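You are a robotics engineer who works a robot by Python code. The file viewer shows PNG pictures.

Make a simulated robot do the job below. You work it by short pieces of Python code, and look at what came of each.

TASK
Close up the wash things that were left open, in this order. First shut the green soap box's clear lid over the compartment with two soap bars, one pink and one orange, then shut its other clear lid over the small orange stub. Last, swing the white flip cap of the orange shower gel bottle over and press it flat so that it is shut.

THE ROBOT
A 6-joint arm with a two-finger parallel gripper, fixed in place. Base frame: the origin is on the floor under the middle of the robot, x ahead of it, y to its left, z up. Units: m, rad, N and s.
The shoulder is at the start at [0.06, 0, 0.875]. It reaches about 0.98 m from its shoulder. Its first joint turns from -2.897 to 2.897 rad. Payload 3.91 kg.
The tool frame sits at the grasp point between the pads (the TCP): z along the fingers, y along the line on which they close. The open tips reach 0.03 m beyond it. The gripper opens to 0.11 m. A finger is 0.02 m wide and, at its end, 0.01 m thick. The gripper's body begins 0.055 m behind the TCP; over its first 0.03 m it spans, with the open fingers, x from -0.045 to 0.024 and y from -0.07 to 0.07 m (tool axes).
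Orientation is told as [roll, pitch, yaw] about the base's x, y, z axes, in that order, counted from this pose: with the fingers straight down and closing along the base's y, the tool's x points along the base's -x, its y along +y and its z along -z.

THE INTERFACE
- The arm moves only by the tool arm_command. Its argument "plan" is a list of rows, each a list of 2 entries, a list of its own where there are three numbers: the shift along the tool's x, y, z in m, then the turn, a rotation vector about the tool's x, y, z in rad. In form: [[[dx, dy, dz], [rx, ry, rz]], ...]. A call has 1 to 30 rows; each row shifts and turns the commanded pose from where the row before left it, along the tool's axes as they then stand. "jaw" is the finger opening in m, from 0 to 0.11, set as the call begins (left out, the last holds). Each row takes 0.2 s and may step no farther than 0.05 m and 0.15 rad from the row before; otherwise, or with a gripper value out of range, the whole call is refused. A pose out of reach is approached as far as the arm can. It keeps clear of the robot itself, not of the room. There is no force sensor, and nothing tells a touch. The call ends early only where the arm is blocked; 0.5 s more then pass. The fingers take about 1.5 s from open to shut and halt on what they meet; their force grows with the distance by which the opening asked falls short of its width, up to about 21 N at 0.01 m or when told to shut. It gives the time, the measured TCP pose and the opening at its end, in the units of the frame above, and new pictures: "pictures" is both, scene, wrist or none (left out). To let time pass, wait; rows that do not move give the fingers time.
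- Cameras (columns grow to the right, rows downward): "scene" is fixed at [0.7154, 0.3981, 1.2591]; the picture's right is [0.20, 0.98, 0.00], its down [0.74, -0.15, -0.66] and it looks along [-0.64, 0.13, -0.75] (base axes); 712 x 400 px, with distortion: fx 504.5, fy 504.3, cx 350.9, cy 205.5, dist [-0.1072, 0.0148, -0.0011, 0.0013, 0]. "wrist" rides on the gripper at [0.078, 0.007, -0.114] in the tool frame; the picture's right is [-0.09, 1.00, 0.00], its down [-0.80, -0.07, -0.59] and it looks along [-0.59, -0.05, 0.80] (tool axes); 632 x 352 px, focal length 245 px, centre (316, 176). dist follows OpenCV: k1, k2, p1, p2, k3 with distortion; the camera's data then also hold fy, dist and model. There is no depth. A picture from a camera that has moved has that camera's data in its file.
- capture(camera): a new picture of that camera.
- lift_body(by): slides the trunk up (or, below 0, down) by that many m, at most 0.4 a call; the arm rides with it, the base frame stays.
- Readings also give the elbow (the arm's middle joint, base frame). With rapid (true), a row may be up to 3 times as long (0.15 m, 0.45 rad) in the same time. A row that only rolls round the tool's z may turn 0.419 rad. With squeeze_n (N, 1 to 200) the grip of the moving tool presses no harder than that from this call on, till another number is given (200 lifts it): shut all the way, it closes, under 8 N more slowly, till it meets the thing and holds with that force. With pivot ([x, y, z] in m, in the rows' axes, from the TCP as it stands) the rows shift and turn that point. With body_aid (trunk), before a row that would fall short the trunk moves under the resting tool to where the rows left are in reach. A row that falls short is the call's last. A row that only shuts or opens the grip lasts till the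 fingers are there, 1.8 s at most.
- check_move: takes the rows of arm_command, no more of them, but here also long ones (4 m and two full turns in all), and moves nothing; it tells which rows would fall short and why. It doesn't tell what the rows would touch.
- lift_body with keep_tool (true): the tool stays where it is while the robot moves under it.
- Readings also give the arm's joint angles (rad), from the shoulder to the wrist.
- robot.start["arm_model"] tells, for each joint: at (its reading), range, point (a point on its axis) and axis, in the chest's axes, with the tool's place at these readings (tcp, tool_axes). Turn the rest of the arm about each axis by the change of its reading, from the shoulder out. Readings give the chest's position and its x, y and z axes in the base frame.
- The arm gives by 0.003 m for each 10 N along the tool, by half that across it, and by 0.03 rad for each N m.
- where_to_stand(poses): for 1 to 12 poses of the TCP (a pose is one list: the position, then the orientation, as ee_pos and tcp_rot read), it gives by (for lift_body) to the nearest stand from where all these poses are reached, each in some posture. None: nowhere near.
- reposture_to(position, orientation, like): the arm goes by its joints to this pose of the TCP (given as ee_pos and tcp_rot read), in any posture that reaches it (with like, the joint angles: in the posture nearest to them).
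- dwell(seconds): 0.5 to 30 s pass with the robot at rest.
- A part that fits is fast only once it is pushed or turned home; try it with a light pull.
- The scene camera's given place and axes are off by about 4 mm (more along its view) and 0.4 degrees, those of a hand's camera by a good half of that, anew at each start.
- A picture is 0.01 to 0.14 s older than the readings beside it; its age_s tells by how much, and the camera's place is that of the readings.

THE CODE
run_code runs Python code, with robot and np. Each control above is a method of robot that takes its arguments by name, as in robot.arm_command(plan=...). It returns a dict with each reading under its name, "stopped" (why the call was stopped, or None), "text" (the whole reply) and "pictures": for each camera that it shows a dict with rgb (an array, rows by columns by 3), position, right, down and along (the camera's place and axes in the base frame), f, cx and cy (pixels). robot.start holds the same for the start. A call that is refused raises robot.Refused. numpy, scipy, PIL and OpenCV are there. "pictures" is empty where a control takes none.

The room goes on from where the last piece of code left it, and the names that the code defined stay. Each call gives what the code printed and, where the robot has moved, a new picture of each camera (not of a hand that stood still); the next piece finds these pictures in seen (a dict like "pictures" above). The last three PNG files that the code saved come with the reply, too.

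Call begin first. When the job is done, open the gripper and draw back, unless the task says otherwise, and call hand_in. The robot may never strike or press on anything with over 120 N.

Request:
begin()

```text
The code runs in /workdir/runs/start0.
clock: 0.0
ee_pos: [0.0426, 0.4412, 0.7801]
tcp_rot: [-0.001, 0.002, 0.001]
grip_width: 0.1102
joint angles: [-1.613, 0.339, 0.0, 2.086, 0.0, 0.717, 1.611]
elbow: [0.0538, 0.168, 1.238]
trunk travel left (down, up): [-0.3, 0.31]
chest position: [0.0005, 0.0003, 0.874]
chest axes: [[1.0, 0.0003, 0.0001], [-0.0003, 1.0, -0.0001], [-0.0001, 0.0001, 1.0]]
at 0 s; pictures: scene, wrist
```

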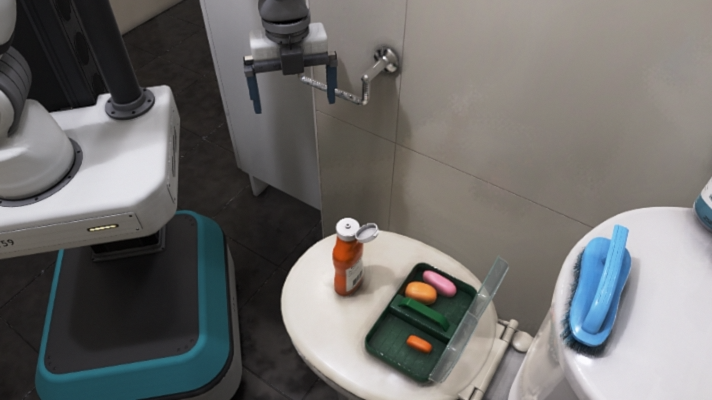

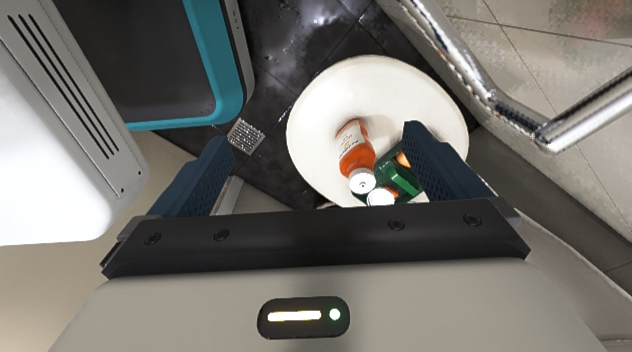

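```python
import cv2, json
from PIL import Image
s=robot.start
for k,v in s.items():
    if k!='pictures': print(k, v)
for c,p in s['pictures'].items():
    print(c,{k:v for k,v in p.items() if k!='rgb'})
im=s['pictures']['scene']['rgb']
Image.fromarray(im[190:400,270:550]).resize((1400,1050),Image.LANCZOS).save('a.png')
Image.fromarray(s['pictures']['wrist']['rgb']).resize((1264,704),Image.LANCZOS).save('b.png')
```

```text
stopped None
text clock: 0.0
ee_pos: [0.0426, 0.4412, 0.7801]
tcp_rot: [-0.001, 0.002, 0.001]
grip_width: 0.1102
joint angles: [-1.613, 0.339, 0.0, 2.086, 0.0, 0.717, 1.611]
elbow: [0.0538, 0.168, 1.238]
trunk travel left (down, up): [-0.3, 0.31]
chest position: [0.0005, 0.0003, 0.874]
chest axes: [[1.0, 0.0003, 0.0001], [-0.0003, 1.0, -0.0001], [-0.0001, 0.0001, 1.0]]
clock 0.0
ee_pos [0.0426, 0.4412, 0.7801]
tcp_rot [-0.001, 0.002, 0.001]
grip_width 0.1102
joint angles [-1.613, 0.339, 0.0, 2.086, 0.0, 0.717, 1.611]
elbow [0.0538, 0.168, 1.238]
trunk travel left (down, up) [-0.3, 0.31]
chest position [0.0005, 0.0003, 0.874]
chest axes [[1.0, 0.0003, 0.0001], [-0.0003, 1.0, -0.0001], [-0.0001, 0.0001, 1.0]]
arm_model {'at': [-1.61216, 0.33912, 0.0, 2.08497, 0.00017, 0.71733, 1.61146], 'range': [[-2.86234, 2.86234], [-1.46608, 2.05949], [0.0, 0.0], [0.03491, 2.56563], [-2.86234, 2.86234], [-2.00713, 2.00713], [-3.00197, 3.00197]], 'point': [[0.06, -0.0001, -0.1599], [0.0601, -0.0001, 0.0001], [0.0584, 0.0398, 0.1133], [0.0531, 0.1685, 0.3648], [0.0487, 0.2747, 0.3004], [0.0419, 0.44, 0.1109], [0.0419, 0.44, 0.0409]], 'axis': [[-0.0001, 0.0001, -1.0], [-0.9991, -0.0413, 0.0001], [0.0, 0.0, 0.0], [-0.9991, -0.0413, 0.0001], [-0.0272, 0.657, -0.7534], [-0.9992, -0.0411, 0.0002], [-0.0002, 0.0002, -1.0]], 'slides': [False, False, False, False, False, False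, False], 'tcp': [0.0418, 0.4401, -0.0941], 'tool_axes': [[-1.0, -0.0005, 0.0002], [-0.0005, 1.0, 0.0002], [-0.0002, 0.0002, -1.0]]}
scene {'position': array([0.7154, 0.3981, 1.2591]), 'right': array([0.2042, 0.9789, 0.    ]), 'down': array([ 0.7375, -0.1539, -0.6575]), 'along': array([-0.6437,  0.1343, -0.7534]), 'f': 504.5, 'cx': 350.9, 'cy': 205.5, 'fy': 504.3, 'dist': array([-0.1072,  0.0148, -0.0011,  0.0013,  0.    ]), 'model': 'radial', 'age_s': 0.103}
wrist {'position': array([-0.0369,  0.4472,  0.8942]), 'right': array([ 8.750e-02,  9.962e-01, -5.000e-04]), 'down': array([ 0.8011, -0.0701,  0.5943]), 'along': array([ 0.592 , -0.0524, -0.8042]), 'f': 245.4, 'cx': 316.0, 'cy': 176.0, 'age_s': 0.027}
at 0 s; pictures: a.png, b.png
```

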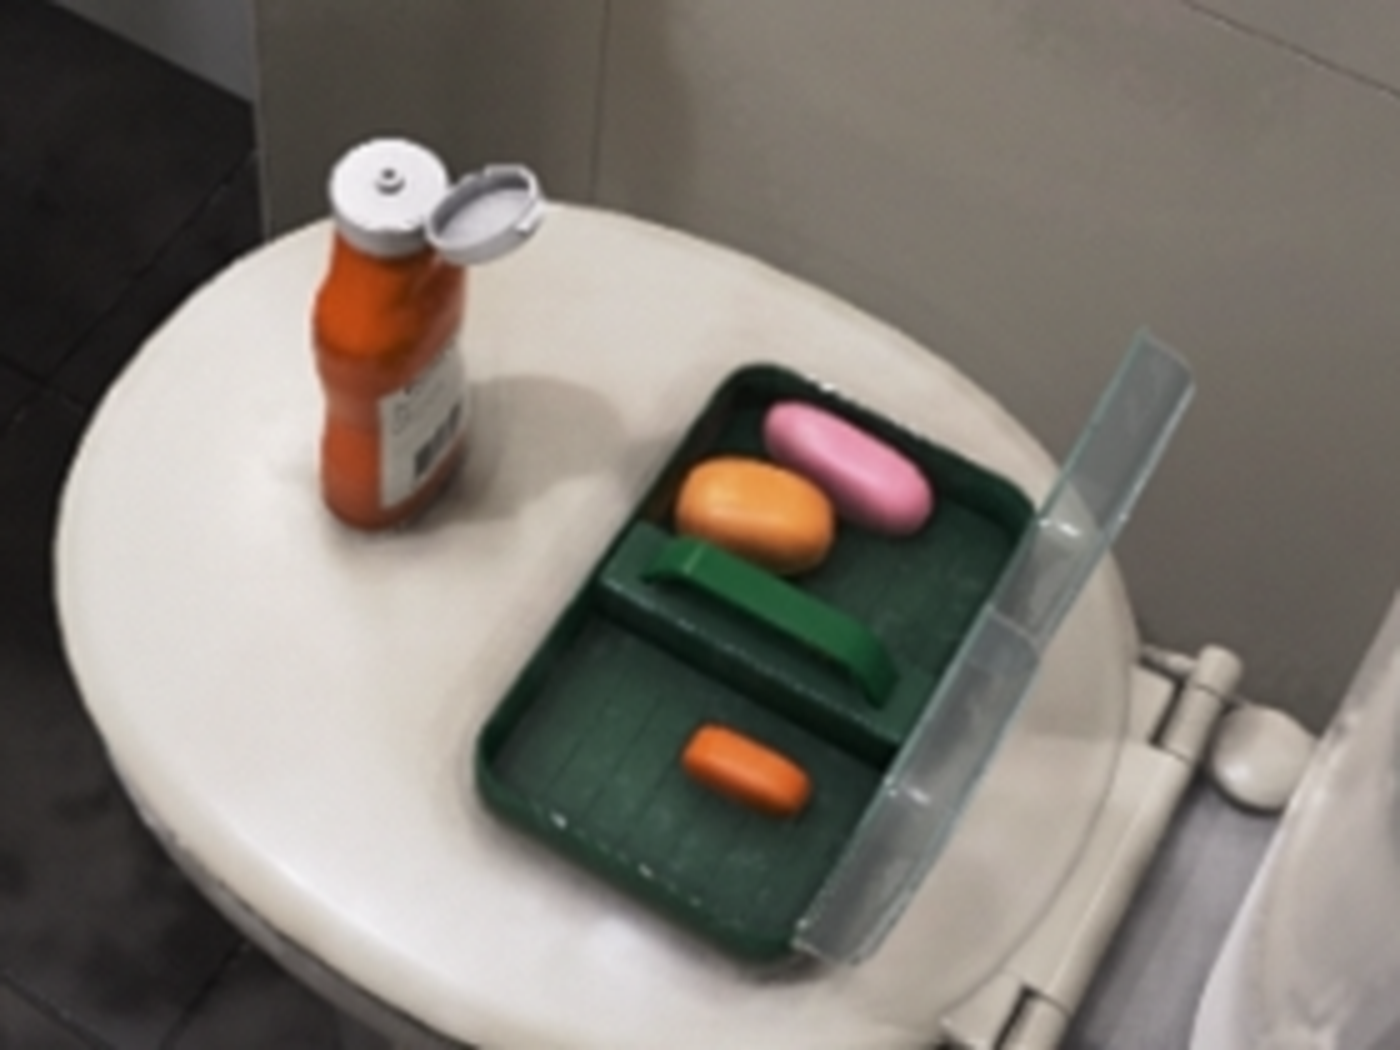

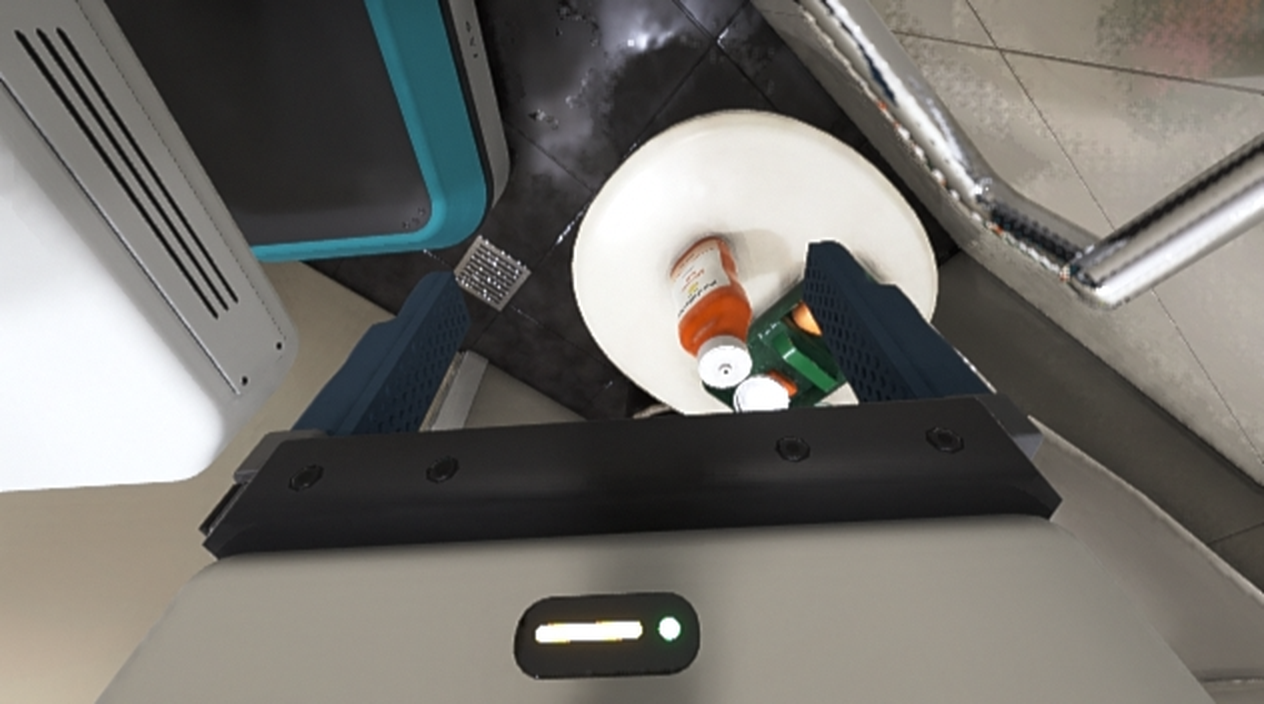

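```python
from scipy.spatial.transform import Rotation as Rot
np.set_printoptions(precision=4,suppress=True)
def camR(c): return np.stack([c['right'],c['down'],c['along']],1)
def Kd(c):
    K=np.array([[c['f'],0,c['cx']],[0,c.get('fy',c['f']),c['cy']],[0,0,1.]])
    return K,np.array(c.get('dist',np.zeros(5)),float)
def ray(c,uv):
    K,d=Kd(c)
    p=cv2.undistortPoints(np.array([[uv]],float),K,d)[0,0]
    v=camR(c)@np.array([p[0],p[1],1.]); return np.array(c['position']),v/np.linalg.norm(v)
def proj(c,P):
    P=np.atleast_2d(P).astype(float)
    K,d=Kd(c); Q=(P-c['position'])@camR(c)
    return cv2.projectPoints(Q,np.zeros(3),np.zeros(3),K,d)[0][:,0]
def tri(obs):
    A=np.zeros((3,3));b=np.zeros(3);rs=[ray(c,uv) for c,uv in obs]
    for o,v in rs:
        M=np.eye(3)-np.outer(v,v);A+=M;b+=M@o
    P=np.linalg.solve(A,b)
    return P,np.array([np.linalg.norm(np.cross(P-o,v)) for o,v in rs])
def onz(c,uv,z):
    o,v=ray(c,uv); return o+v*(z-o[2])/v[2]
R0=np.diag([-1.,1,-1])
def Rof(rpy): return Rot.from_euler('xyz',rpy).as_matrix()@R0
def rpyof(R): return Rot.from_matrix(R@R0.T).as_euler('xyz')
S0=s['pictures']['scene'];W0=s['pictures']['wrist']
def z5(u,v): return (270+(u+.5)/5-.5,190+(v+.5)/5-.5)
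print('nozzle',tri([(S0,z5(390,178)),(W0,(363.3,185.3))]))
print('holder elbow',tri([(S0,(365,102)),(W0,(550,147))]))
print('holder mid',tri([(S0,(335,91)),(W0,(490,101))]))
print('handle',tri([(S0,z5(690,555)),(W0,(391,172))]))
for z in (0.40,0.43,0.46):
    print(z,[onz(S0,z5(*p),z) for p in [(380,525),(480,790),(760,365),(1040,500),(790,950)]])
print(Rof(s['tcp_rot']))
```

```text
nozzle (array([0.199 , 0.499 , 0.6059]), array([0.0013, 0.0013]))
holder elbow (array([0.0541, 0.5707, 0.7544]), array([0.0155, 0.0155]))
holder mid (array([0.0208, 0.5263, 0.7557]), array([0.0134, 0.0134]))
handle (array([0.2824, 0.5866, 0.4662]), array([0.006, 0.006]))
0.4 [array([0.2068, 0.4935, 0.4   ]), array([0.3245, 0.507 , 0.4   ]), array([0.1643, 0.662 , 0.4   ]), array([0.2504, 0.7525, 0.4   ]), array([0.4069, 0.6   , 0.4   ])]
0.43 [array([0.2246, 0.4902, 0.43  ]), array([0.3382, 0.5032, 0.43  ]), array([0.1836, 0.6528, 0.43  ]), array([0.2667, 0.7401, 0.43  ]), array([0.4177, 0.593 , 0.43  ])]
0.46 [array([0.2424, 0.4869, 0.46  ]), array([0.3518, 0.4994, 0.46  ]), array([0.2028, 0.6436, 0.46  ]), array([0.2829, 0.7277, 0.46  ]), array([0.4285, 0.5859, 0.46  ])]
[[-1.    -0.001 -0.002]
 [-0.001  1.    -0.001]
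 [ 0.002 -0.001 -1.   ]]
at 0 s; pictures: none, as the robot has not moved
```

```python
from scipy.spatial.transform import Slerp
class St: pass
st=St(); st.p=np.array(s['ee_pos']); st.R=Rof(s['tcp_rot']); st.last=s
views=[]
def rows_for(wps,step=0.03,astep=0.1,p=None,R=None):
    p=st.p.copy() if p is None else p; R=st.R.copy() if R is None else R; rows=[]
    for (p1,R1) in wps:
        p1=np.array(p1,float); R1=R if R1 is None else R1
        rv=Rot.from_matrix(R.T@R1).as_rotvec()
        n=max(1,int(np.ceil(max(np.linalg.norm(p1-p)/step,np.linalg.norm(rv)/astep)-1e-9)))
        dp=(p1-p)/n; dR=Rot.from_rotvec(rv/n).as_matrix()
        for i in range(n):
            rows.append([(R.T@dp).tolist(),(rv/n).tolist()]); R=R@dR; p=p+dp
    return rows,p,R
def show(r):
    print('t',r['clock'],'pos',r['ee_pos'],'rot',r['tcp_rot'],'w',r['grip_width'],'stop',r['stopped'],'q',r['joint angles'],'elb',r['elbow'], 'err',np.array(r['ee_pos'])-st.p)
def go(wps,step=0.03,astep=0.1,pictures=None,**kw):
    rows,p,R=rows_for(wps,step,astep)
    for i in range(0,len(rows),30):
        a=dict(plan=rows[i:i+30],**kw)
        if pictures and i+30>=len(rows): a['pictures']=pictures
        r=robot.arm_command(**a); st.last=r
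        if r['stopped']:
            print('STOPPED',r['text']); st.p=np.array(r['ee_pos']); st.R=Rof(r['tcp_rot']); return r
    st.p,st.R=p,R
    show(r); return r
def chk(wps,step=0.03,astep=0.1):
    rows,p,R=rows_for(wps,step,astep)
    if len(rows)>30: rows,p,R=rows_for(wps,1,3)
    r=robot.check_move(plan=rows); print(r['text'])
def snap(name=None):
    w=robot.capture(camera='wrist')['pictures']['wrist']; c=robot.capture(camera='scene')['pictures']['scene']
    views.append((w,c)); print('view',len(views)-1); return w,c
def crop(c,box,k,name,pts=None):
    x0,y0,x1,y1=box
    im=np.array(Image.fromarray(c['rgb'][y0:y1,x0:x1]).resize(((x1-x0)*k,(y1-y0)*k),Image.BICUBIC))
    if pts is not None:
        for u,v in proj(c,pts):
            cv2.circle(im,(int(round((u-x0+.5)*k-.5)),int(round((v-y0+.5)*k-.5))),3,(255,0,255),-1)
    Image.fromarray(im).save(name)
def unz(box,k,u,v): return (box[0]+(u+.5)/k-.5,box[1]+(v+.5)/k-.5)
wps=[([0.10,0.41,0.82],None),([0.27,0.50,0.80],Rof([0,0,0]))]
chk(wps)
r=go(wps); w,c=snap()
crop(w,(0,0,632,352),2,'a.png')
```

```text
every row is in reach
t 2.5 pos [0.2685, 0.4995, 0.8027] rot [-0.001, 0.003, 0.002] w 0.1102 stop None q [-1.173, 0.506, 0.0, 1.728, 0.002, 0.908, 1.171] elb [0.1469, 0.2115, 1.2043] err [-0.0015 -0.0005  0.0027]
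view 0
at 2 s; pictures: scene, wrist, a.png
```

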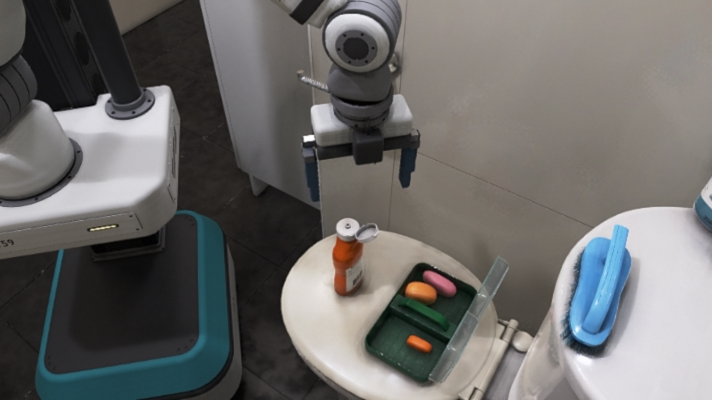

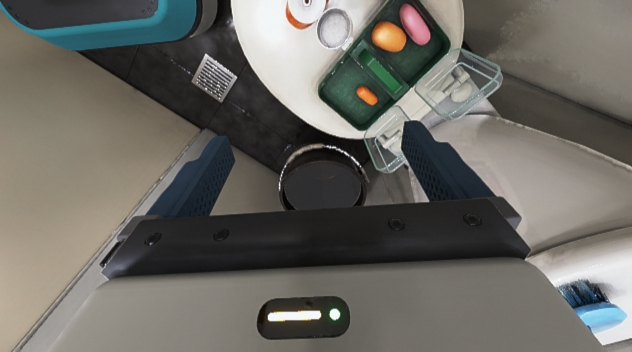

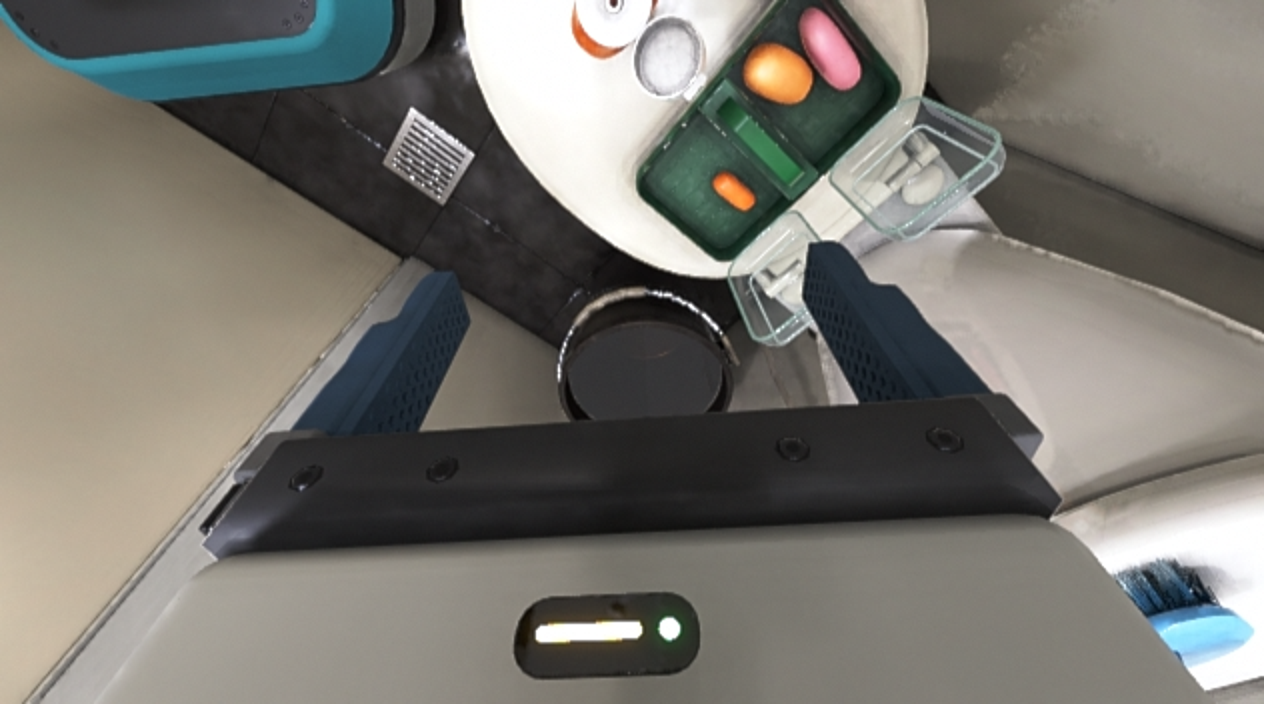

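```python
r=go([([0.265,0.565,0.72],Rof([0,0,0.785]))]); w,c=snap()
crop(w,(0,0,632,352),2,'a.png')
r=go([([0.20,0.50,0.70],Rof([0,0,0.785]))]); w,c=snap()
crop(w,(0,0,632,352),2,'b.png')
```

```text
t 4.6 pos [0.2651, 0.5639, 0.7212] rot [0.002, 0.0, 0.786] w 0.1102 stop None q [-1.22, 0.742, 0.0, 1.559, 0.002, 0.841, 0.435] elb [0.1616, 0.2834, 1.1464] err [ 0.0001 -0.0011  0.0012]
view 1
t 5.9 pos [0.1998, 0.4979, 0.7021] rot [0.004, -0.002, 0.783] w 0.1102 stop None q [-1.297, 0.618, 0.0, 1.873, 0.0, 0.648, 0.513] elb [0.1315, 0.2549, 1.1824] err [-0.0002 -0.0021  0.0021]
view 2
at 6 s; pictures: scene, wrist, a.png, b.png
```

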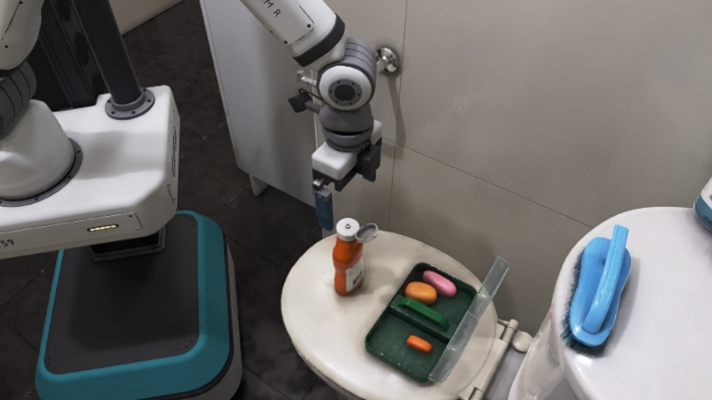

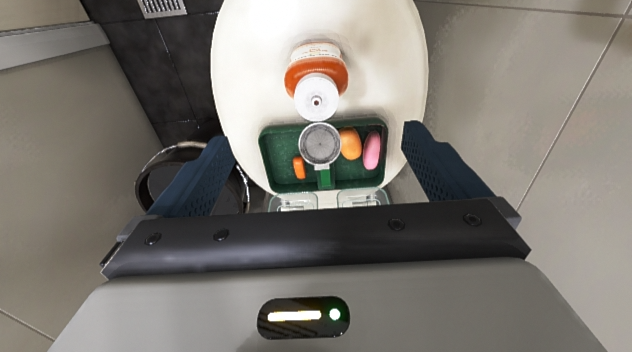

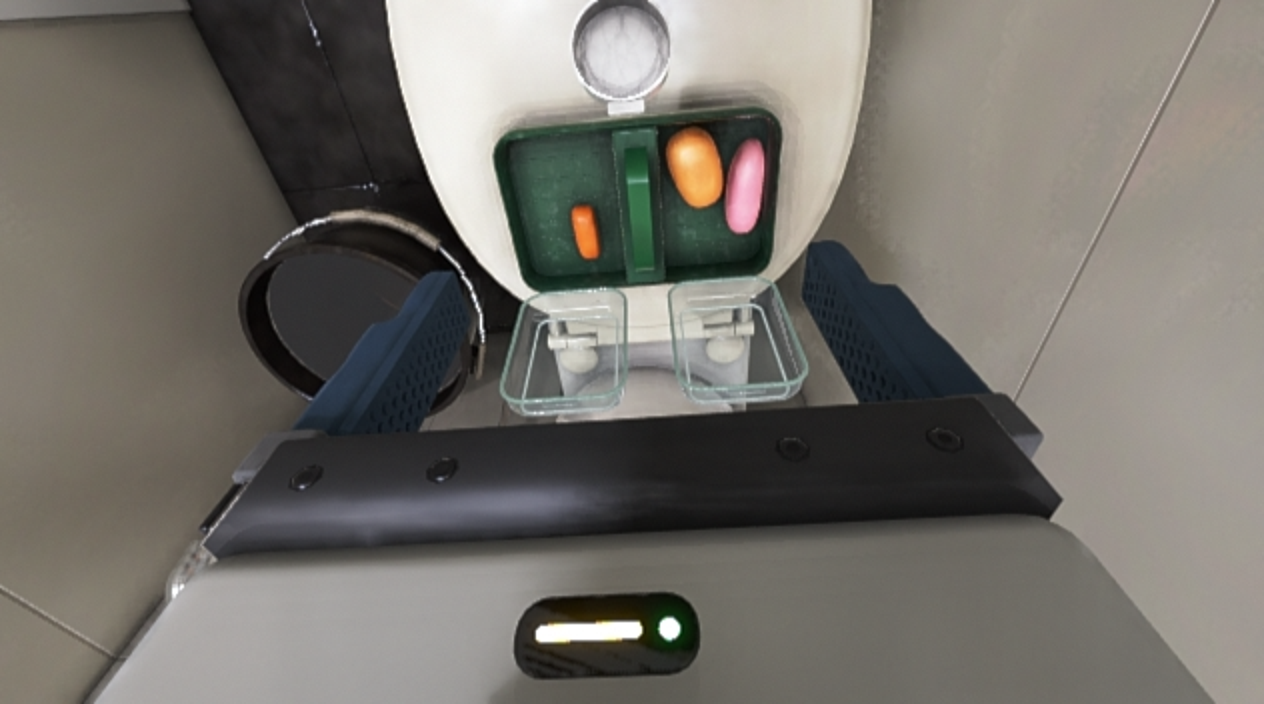

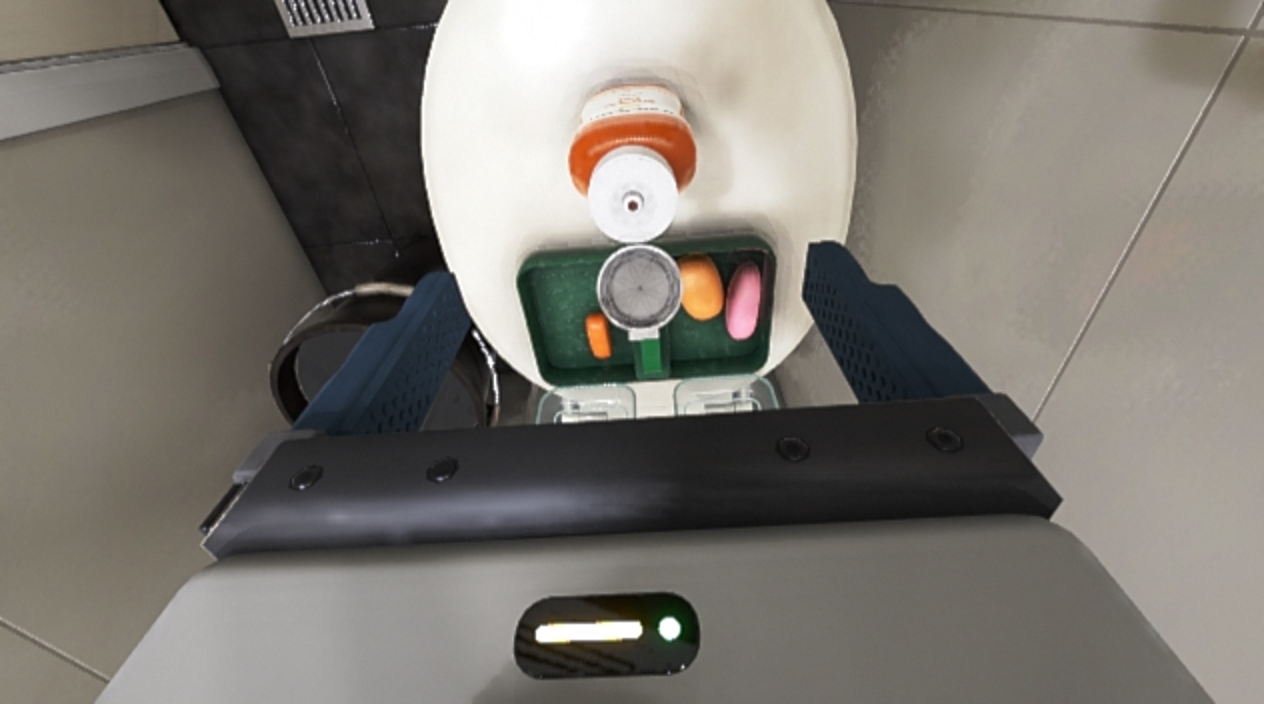

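```python
crop(views[1][0],(230,30,430,220),6,'a.png')
crop(views[0][0],(300,0,520,185),6,'b.png')
crop(views[0][1],(350,240,530,400),7,'c.png')
```

```text
at 6 s; pictures: a.png, b.png, c.png
```

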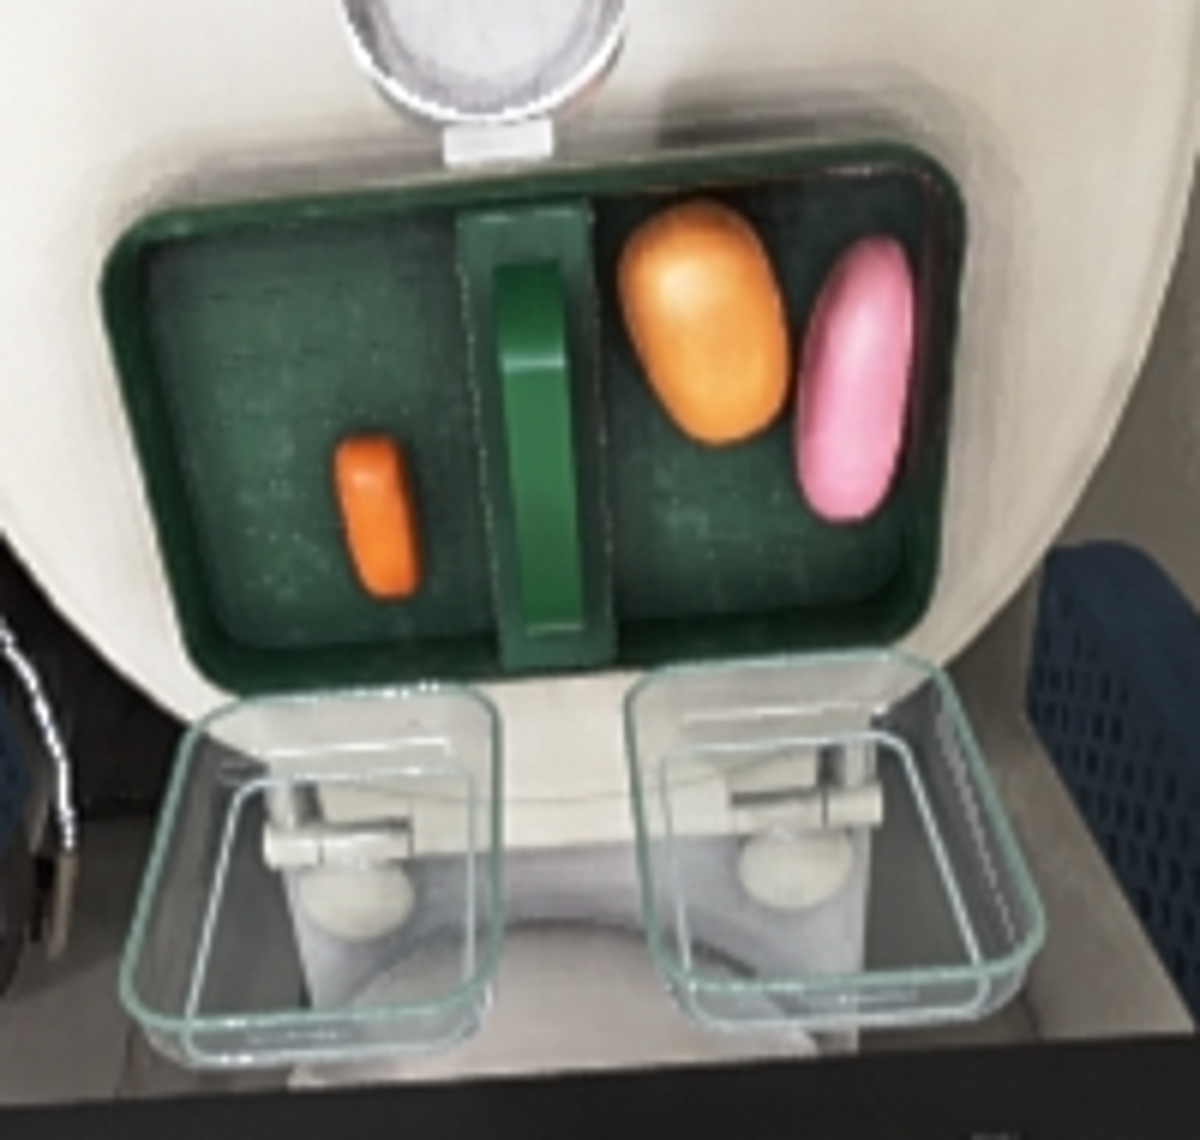

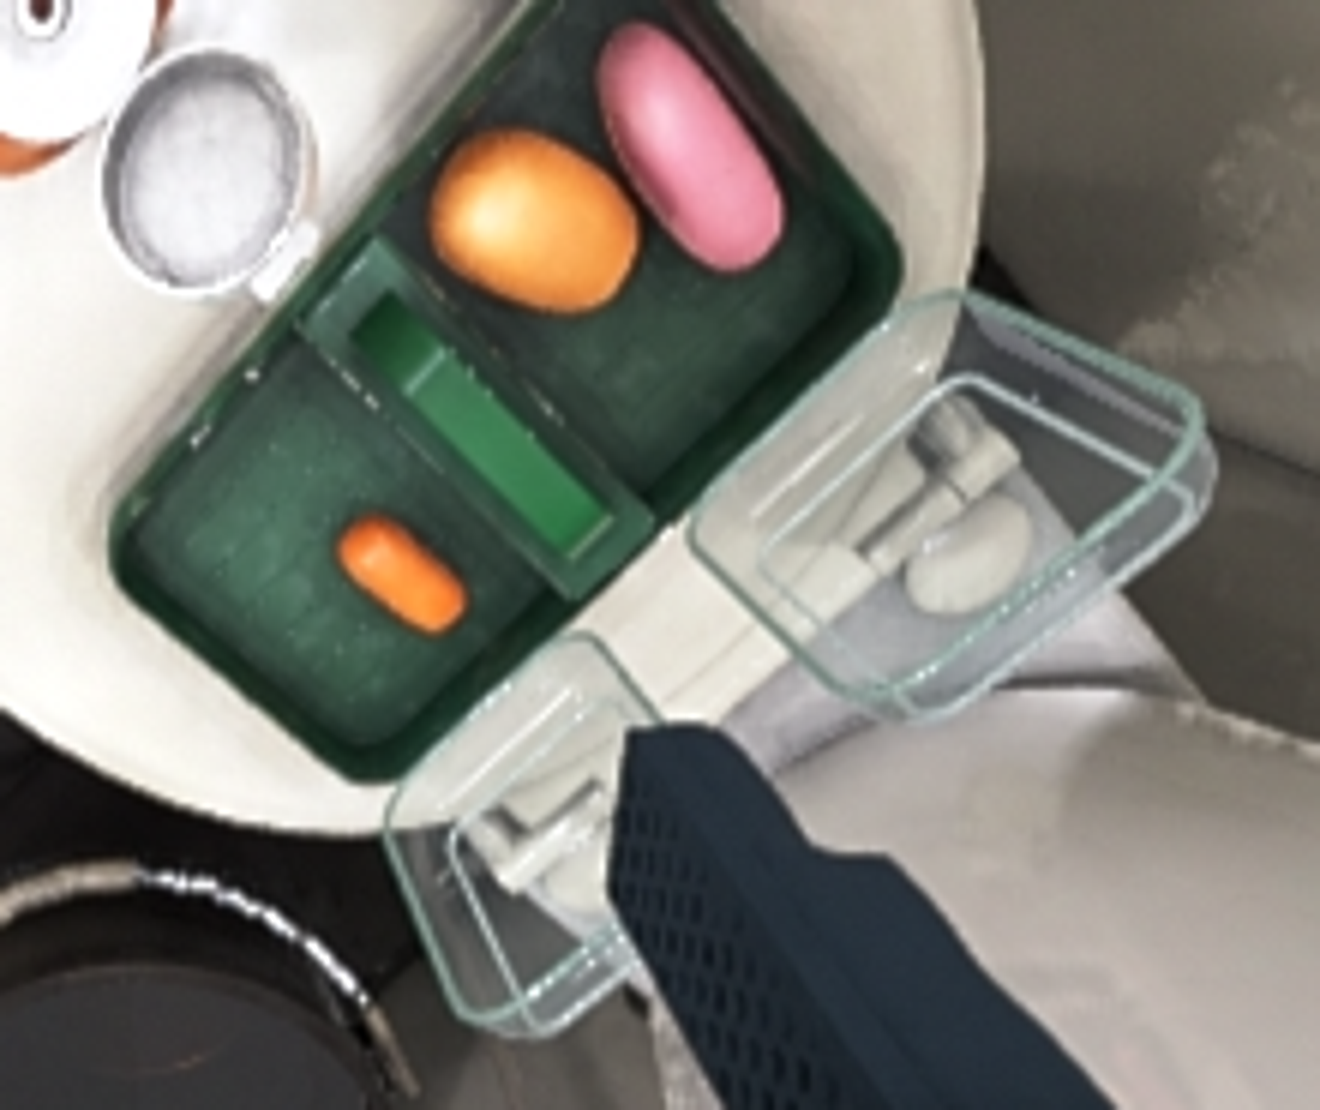

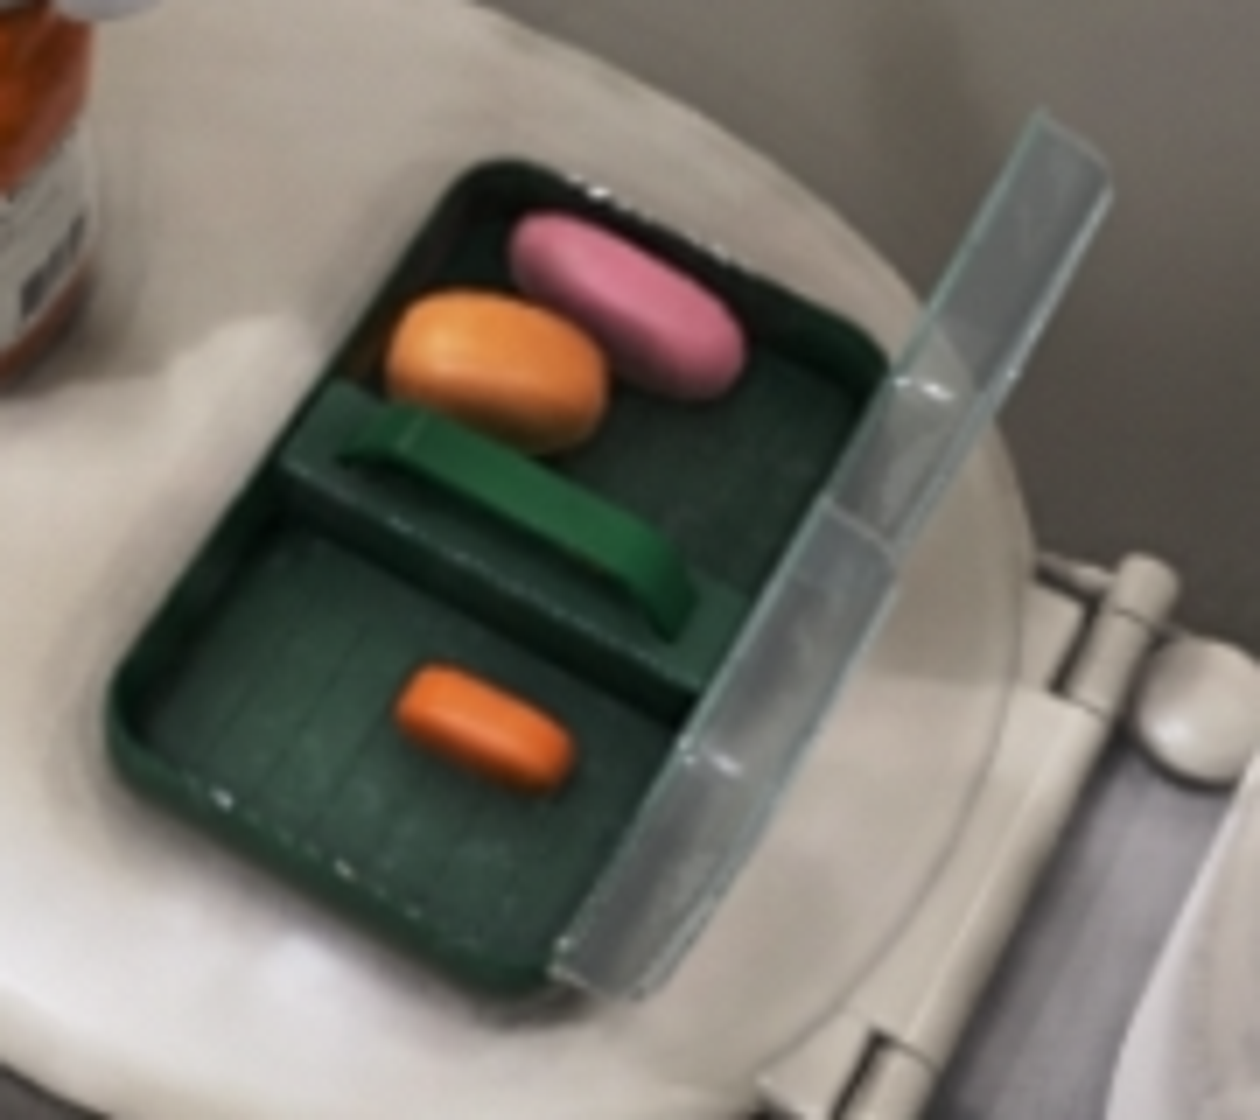

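```python
A=lambda u,v:(views[1][0],unz((230,30),6,u,v))
B=lambda u,v:(views[0][0],unz((300,0),6,u,v))
C=lambda u,v:(views[0][1],unz((350,240),7,u,v))
U=np.array([1,1,0])/2**.5;V=np.array([-1,1,0])/2**.5;Z=np.array([0,0,1.])
L=np.stack([U,V,Z],1)
def T(n,*o):
    P,e=tri(o); print(n,P,'uvz',P@L,e); return P
T('div f-',A(458,212),B(300,325),C(283,462))
T('div f+',A(590,203),B(380,238),C(338,378))
T('div b-',A(503,668),B(570,598),C(700,690))
T('div b+',A(612,660),B(652,520))
T('h f-',A(503,365),B(405,390),C(390,452))
T('h f+',A(565,360),B(440,350),C(420,412))
T('stub',A(378,515),B(402,573),C(485,727))
T('lid1 outer',A(1035,950),B(1197,420),C(1038,120))
T('lid1 inner',A(680,982),B(870,695))
T('lid2 outer',A(135,1010),B(465,1015))
T('lid1 hinge inner',A(640,680),B(692,525))
T('lid2 hinge inner',A(485,695),B(585,635))
T('corner f-',A(115,240),B(113,545),C(115,690))
T('corner b+',A(925,630),B(900,270),C(882,345))
T('nozzle',(views[2][0],(316,101.3)),(views[0][0],unz((300,0),6,42,8)),(S0,z5(390,178)),(W0,(363.3,185.3)))
```

```text
div f- [0.2777 0.5577 0.454 ] uvz [0.5907 0.198  0.454 ] [0.002  0.0021 0.004 ]
div f+ [0.2565 0.5796 0.4541] uvz [0.5912 0.2285 0.4541] [0.0011 0.0017 0.0026]
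div b- [0.3639 0.6427 0.4564] uvz [0.7118 0.1971 0.4564] [0.0012 0.0029 0.0033]
div b+ [0.3264 0.6472 0.5005] uvz [0.6885 0.2268 0.5005] [0.0006 0.0006]
h f- [0.2928 0.5833 0.4761] uvz [0.6195 0.2054 0.4761] [0.0008 0.0012 0.0011]
h f+ [0.2829 0.5935 0.4756] uvz [0.6197 0.2196 0.4756] [0.0003 0.0018 0.0016]
stub [0.3557 0.5909 0.4426] uvz [0.6693 0.1664 0.4426] [0.0018 0.0019 0.0034]
lid1 outer [0.2916 0.7378 0.5758] uvz [0.7279 0.3155 0.5758] [0.0019 0.0013 0.0015]
lid1 inner [0.3347 0.6651 0.6059] uvz [0.7069 0.2336 0.6059] [0.0001 0.0001]
lid2 outer [0.4148 0.5828 0.6041] uvz [0.7054 0.1188 0.6041] [0.0018 0.0018]
lid1 hinge inner [0.3423 0.6747 0.4572] uvz [0.7191 0.235  0.4572] [0.0002 0.0002]
lid2 hinge inner [0.3841 0.6517 0.4351] uvz [0.7324 0.1893 0.4351] [0.0009 0.0009]
corner f- [0.3339 0.4991 0.4603] uvz [0.589  0.1169 0.4603] [0.0032 0.0022 0.0049]
corner b+ [0.278  0.7254 0.455 ] uvz [0.7095 0.3164 0.455 ] [0.0015 0.0026 0.0011]
nozzle [0.1971 0.4972 0.6058] uvz [0.4909 0.2123 0.6058] [0.0018 0.0026 0.0034 0.0015]
at 6 s; pictures: none, as the robot has not moved
```

```python
def W(u,v,z): return L@np.array([u,v,z])
def Rt(yaw_deg,tilt_deg=0,axis=None):
    # yaw about z; then lean: fingers point toward +U by tilt
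    R=Rof([0,0,np.radians(yaw_deg)])
    ax=-V if axis is None else axis
    return Rot.from_rotvec(ax*np.radians(tilt_deg)).as_matrix()@R
print(Rt(45,20)[:,2]@L)
wps=[(W(0.56,0.18,0.73),Rt(90)),(W(0.65,0.10,0.70),Rt(135))]
chk(wps)
r=go(wps,astep=0.14); w,c=snap()
crop(w,(0,0,632,352),2,'a.png')
```

```text
[ 0.342  -0.     -0.9397]
every row is in reach
t 8.7 pos [0.3864, 0.5296, 0.7] rot [0.0, 0.0, 2.358] w 0.1102 stop None q [-1.018, 0.819, 0.0, 1.47, 0.0, 0.855, -1.34] elb [0.2282, 0.2695, 1.1193] err [-0.0025 -0.0007 -0.    ]
view 3
at 9 s; pictures: scene, wrist, a.png
```

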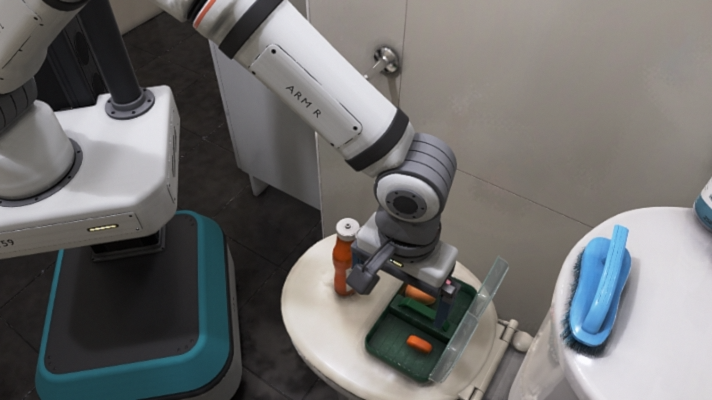

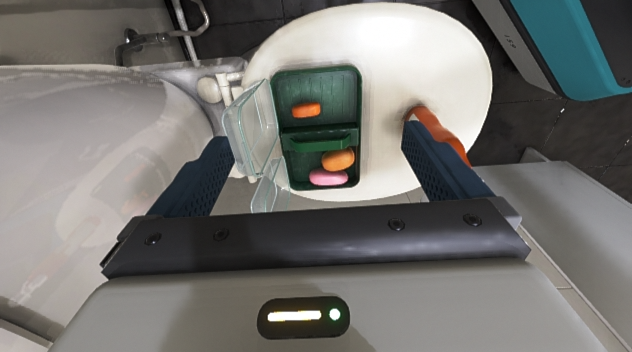

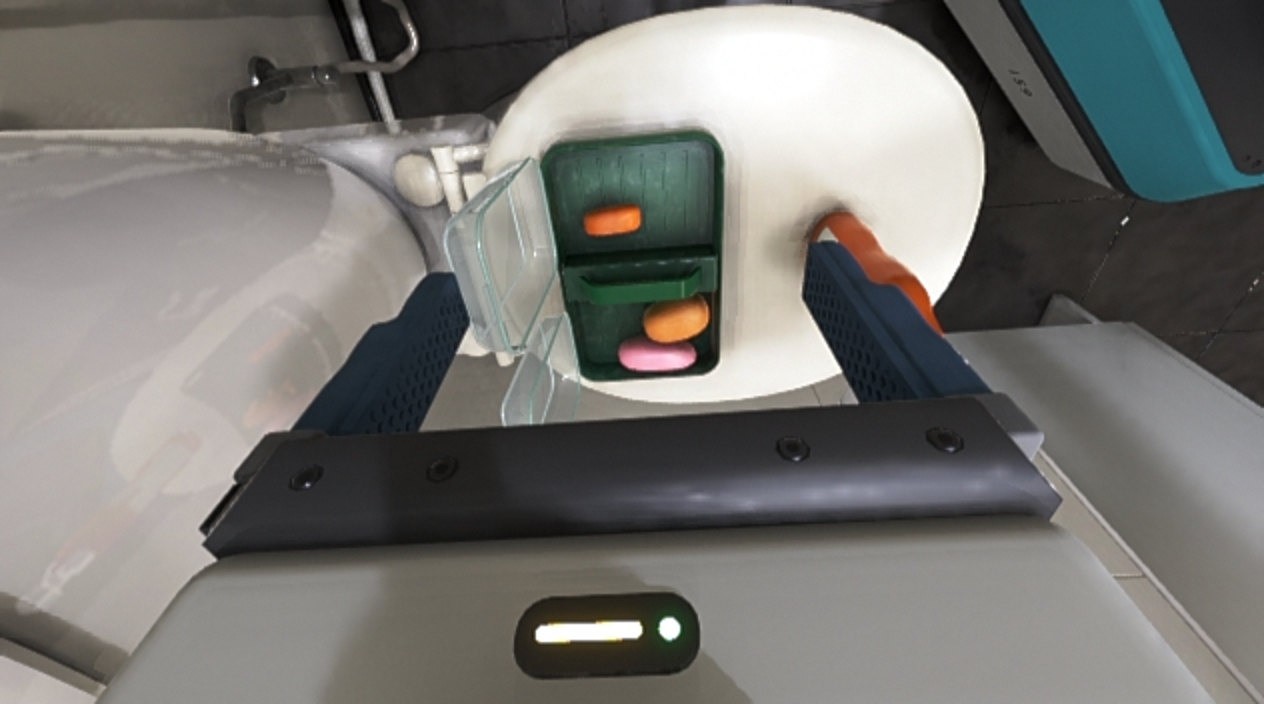

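```python
def wire(c,box,k,lines):
    x0,y0,x1,y1=box
    im=np.array(Image.fromarray(c['rgb'][y0:y1,x0:x1]).resize(((x1-x0)*k,(y1-y0)*k),Image.BICUBIC))
    for ln in lines:
        q=proj(c,np.array(ln)); q=((q-[x0,y0]+.5)*k-.5).round().astype(np.int32)
        cv2.polylines(im,[q],False,(255,0,255),1,cv2.LINE_AA)
    return im
def boxmodel(th=(97,97),u0=0.587,uh=0.713,zr=0.456,d=0.02,vs=((0.231,0.319),(0.108,0.196))):
    ls=[[W(u0,vs[1][0],zr),W(uh,vs[1][0],zr),W(uh,vs[0][1],zr),W(u0,vs[0][1],zr),W(u0,vs[1][0],zr)]]
    for t,(a,b) in zip(th,vs):
        t=np.radians(t); e=np.array([-np.cos(t),np.sin(t)]); n=np.array([np.sin(t),np.cos(t)])
        for dd in (0,d):
            f=lambda r,v:W(uh+r*e[0]+dd*n[0],v,zr+r*e[1]+dd*n[1])
            Lr=uh-u0
            ls.append([f(0,a),f(Lr,a),f(Lr,b),f(0,b),f(0,a)])
    return ls
m=boxmodel()
Image.fromarray(wire(views[3][0],(200,45,400,225),6,m)).save('a.png')
Image.fromarray(wire(views[1][0],(230,30,430,220),6,m)).save('b.png')
Image.fromarray(wire(views[0][1],(350,240,530,400),7,m)).save('c.png')
for n,c,uv in [('sc',S0,(552,310)),('sc',S0,(565,260)),('sc',S0,(560,370)),('w0',views[0][0],(530,258)),('w0',views[0][0],(600,232)),('w0 brush',views[0][0],(562,290))]:
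    print(n,[ (onz(c,uv,z)@L).round(3) for z in (0.7,0.75,0.8,0.85)])
```

```text
sc [array([0.83 , 0.176, 0.7  ]), array([0.826, 0.14 , 0.75 ]), array([0.822, 0.104, 0.8  ]), array([0.818, 0.069, 0.85 ])]
sc [array([0.819, 0.261, 0.7  ]), array([0.817, 0.218, 0.75 ]), array([0.814, 0.174, 0.8  ]), array([0.811, 0.131, 0.85 ])]
sc [array([0.865, 0.104, 0.7  ]), array([0.858, 0.074, 0.75 ]), array([0.851, 0.045, 0.8  ]), array([0.844, 0.016, 0.85 ])]
w0 [array([0.93 , 0.187, 0.7  ]), array([0.829, 0.195, 0.75 ]), array([0.729, 0.203, 0.8  ]), array([0.628, 0.211, 0.85 ])]
w0 [array([0.942, 0.271, 0.7  ]), array([0.838, 0.26 , 0.75 ]), array([0.735, 0.248, 0.8  ]), array([0.632, 0.237, 0.85 ])]
w0 brush [array([1.062, 0.183, 0.7  ]), array([0.931, 0.192, 0.75 ]), array([0.8  , 0.201, 0.8  ]), array([0.669, 0.21 , 0.85 ])]
at 9 s; pictures: a.png, b.png, c.png
```

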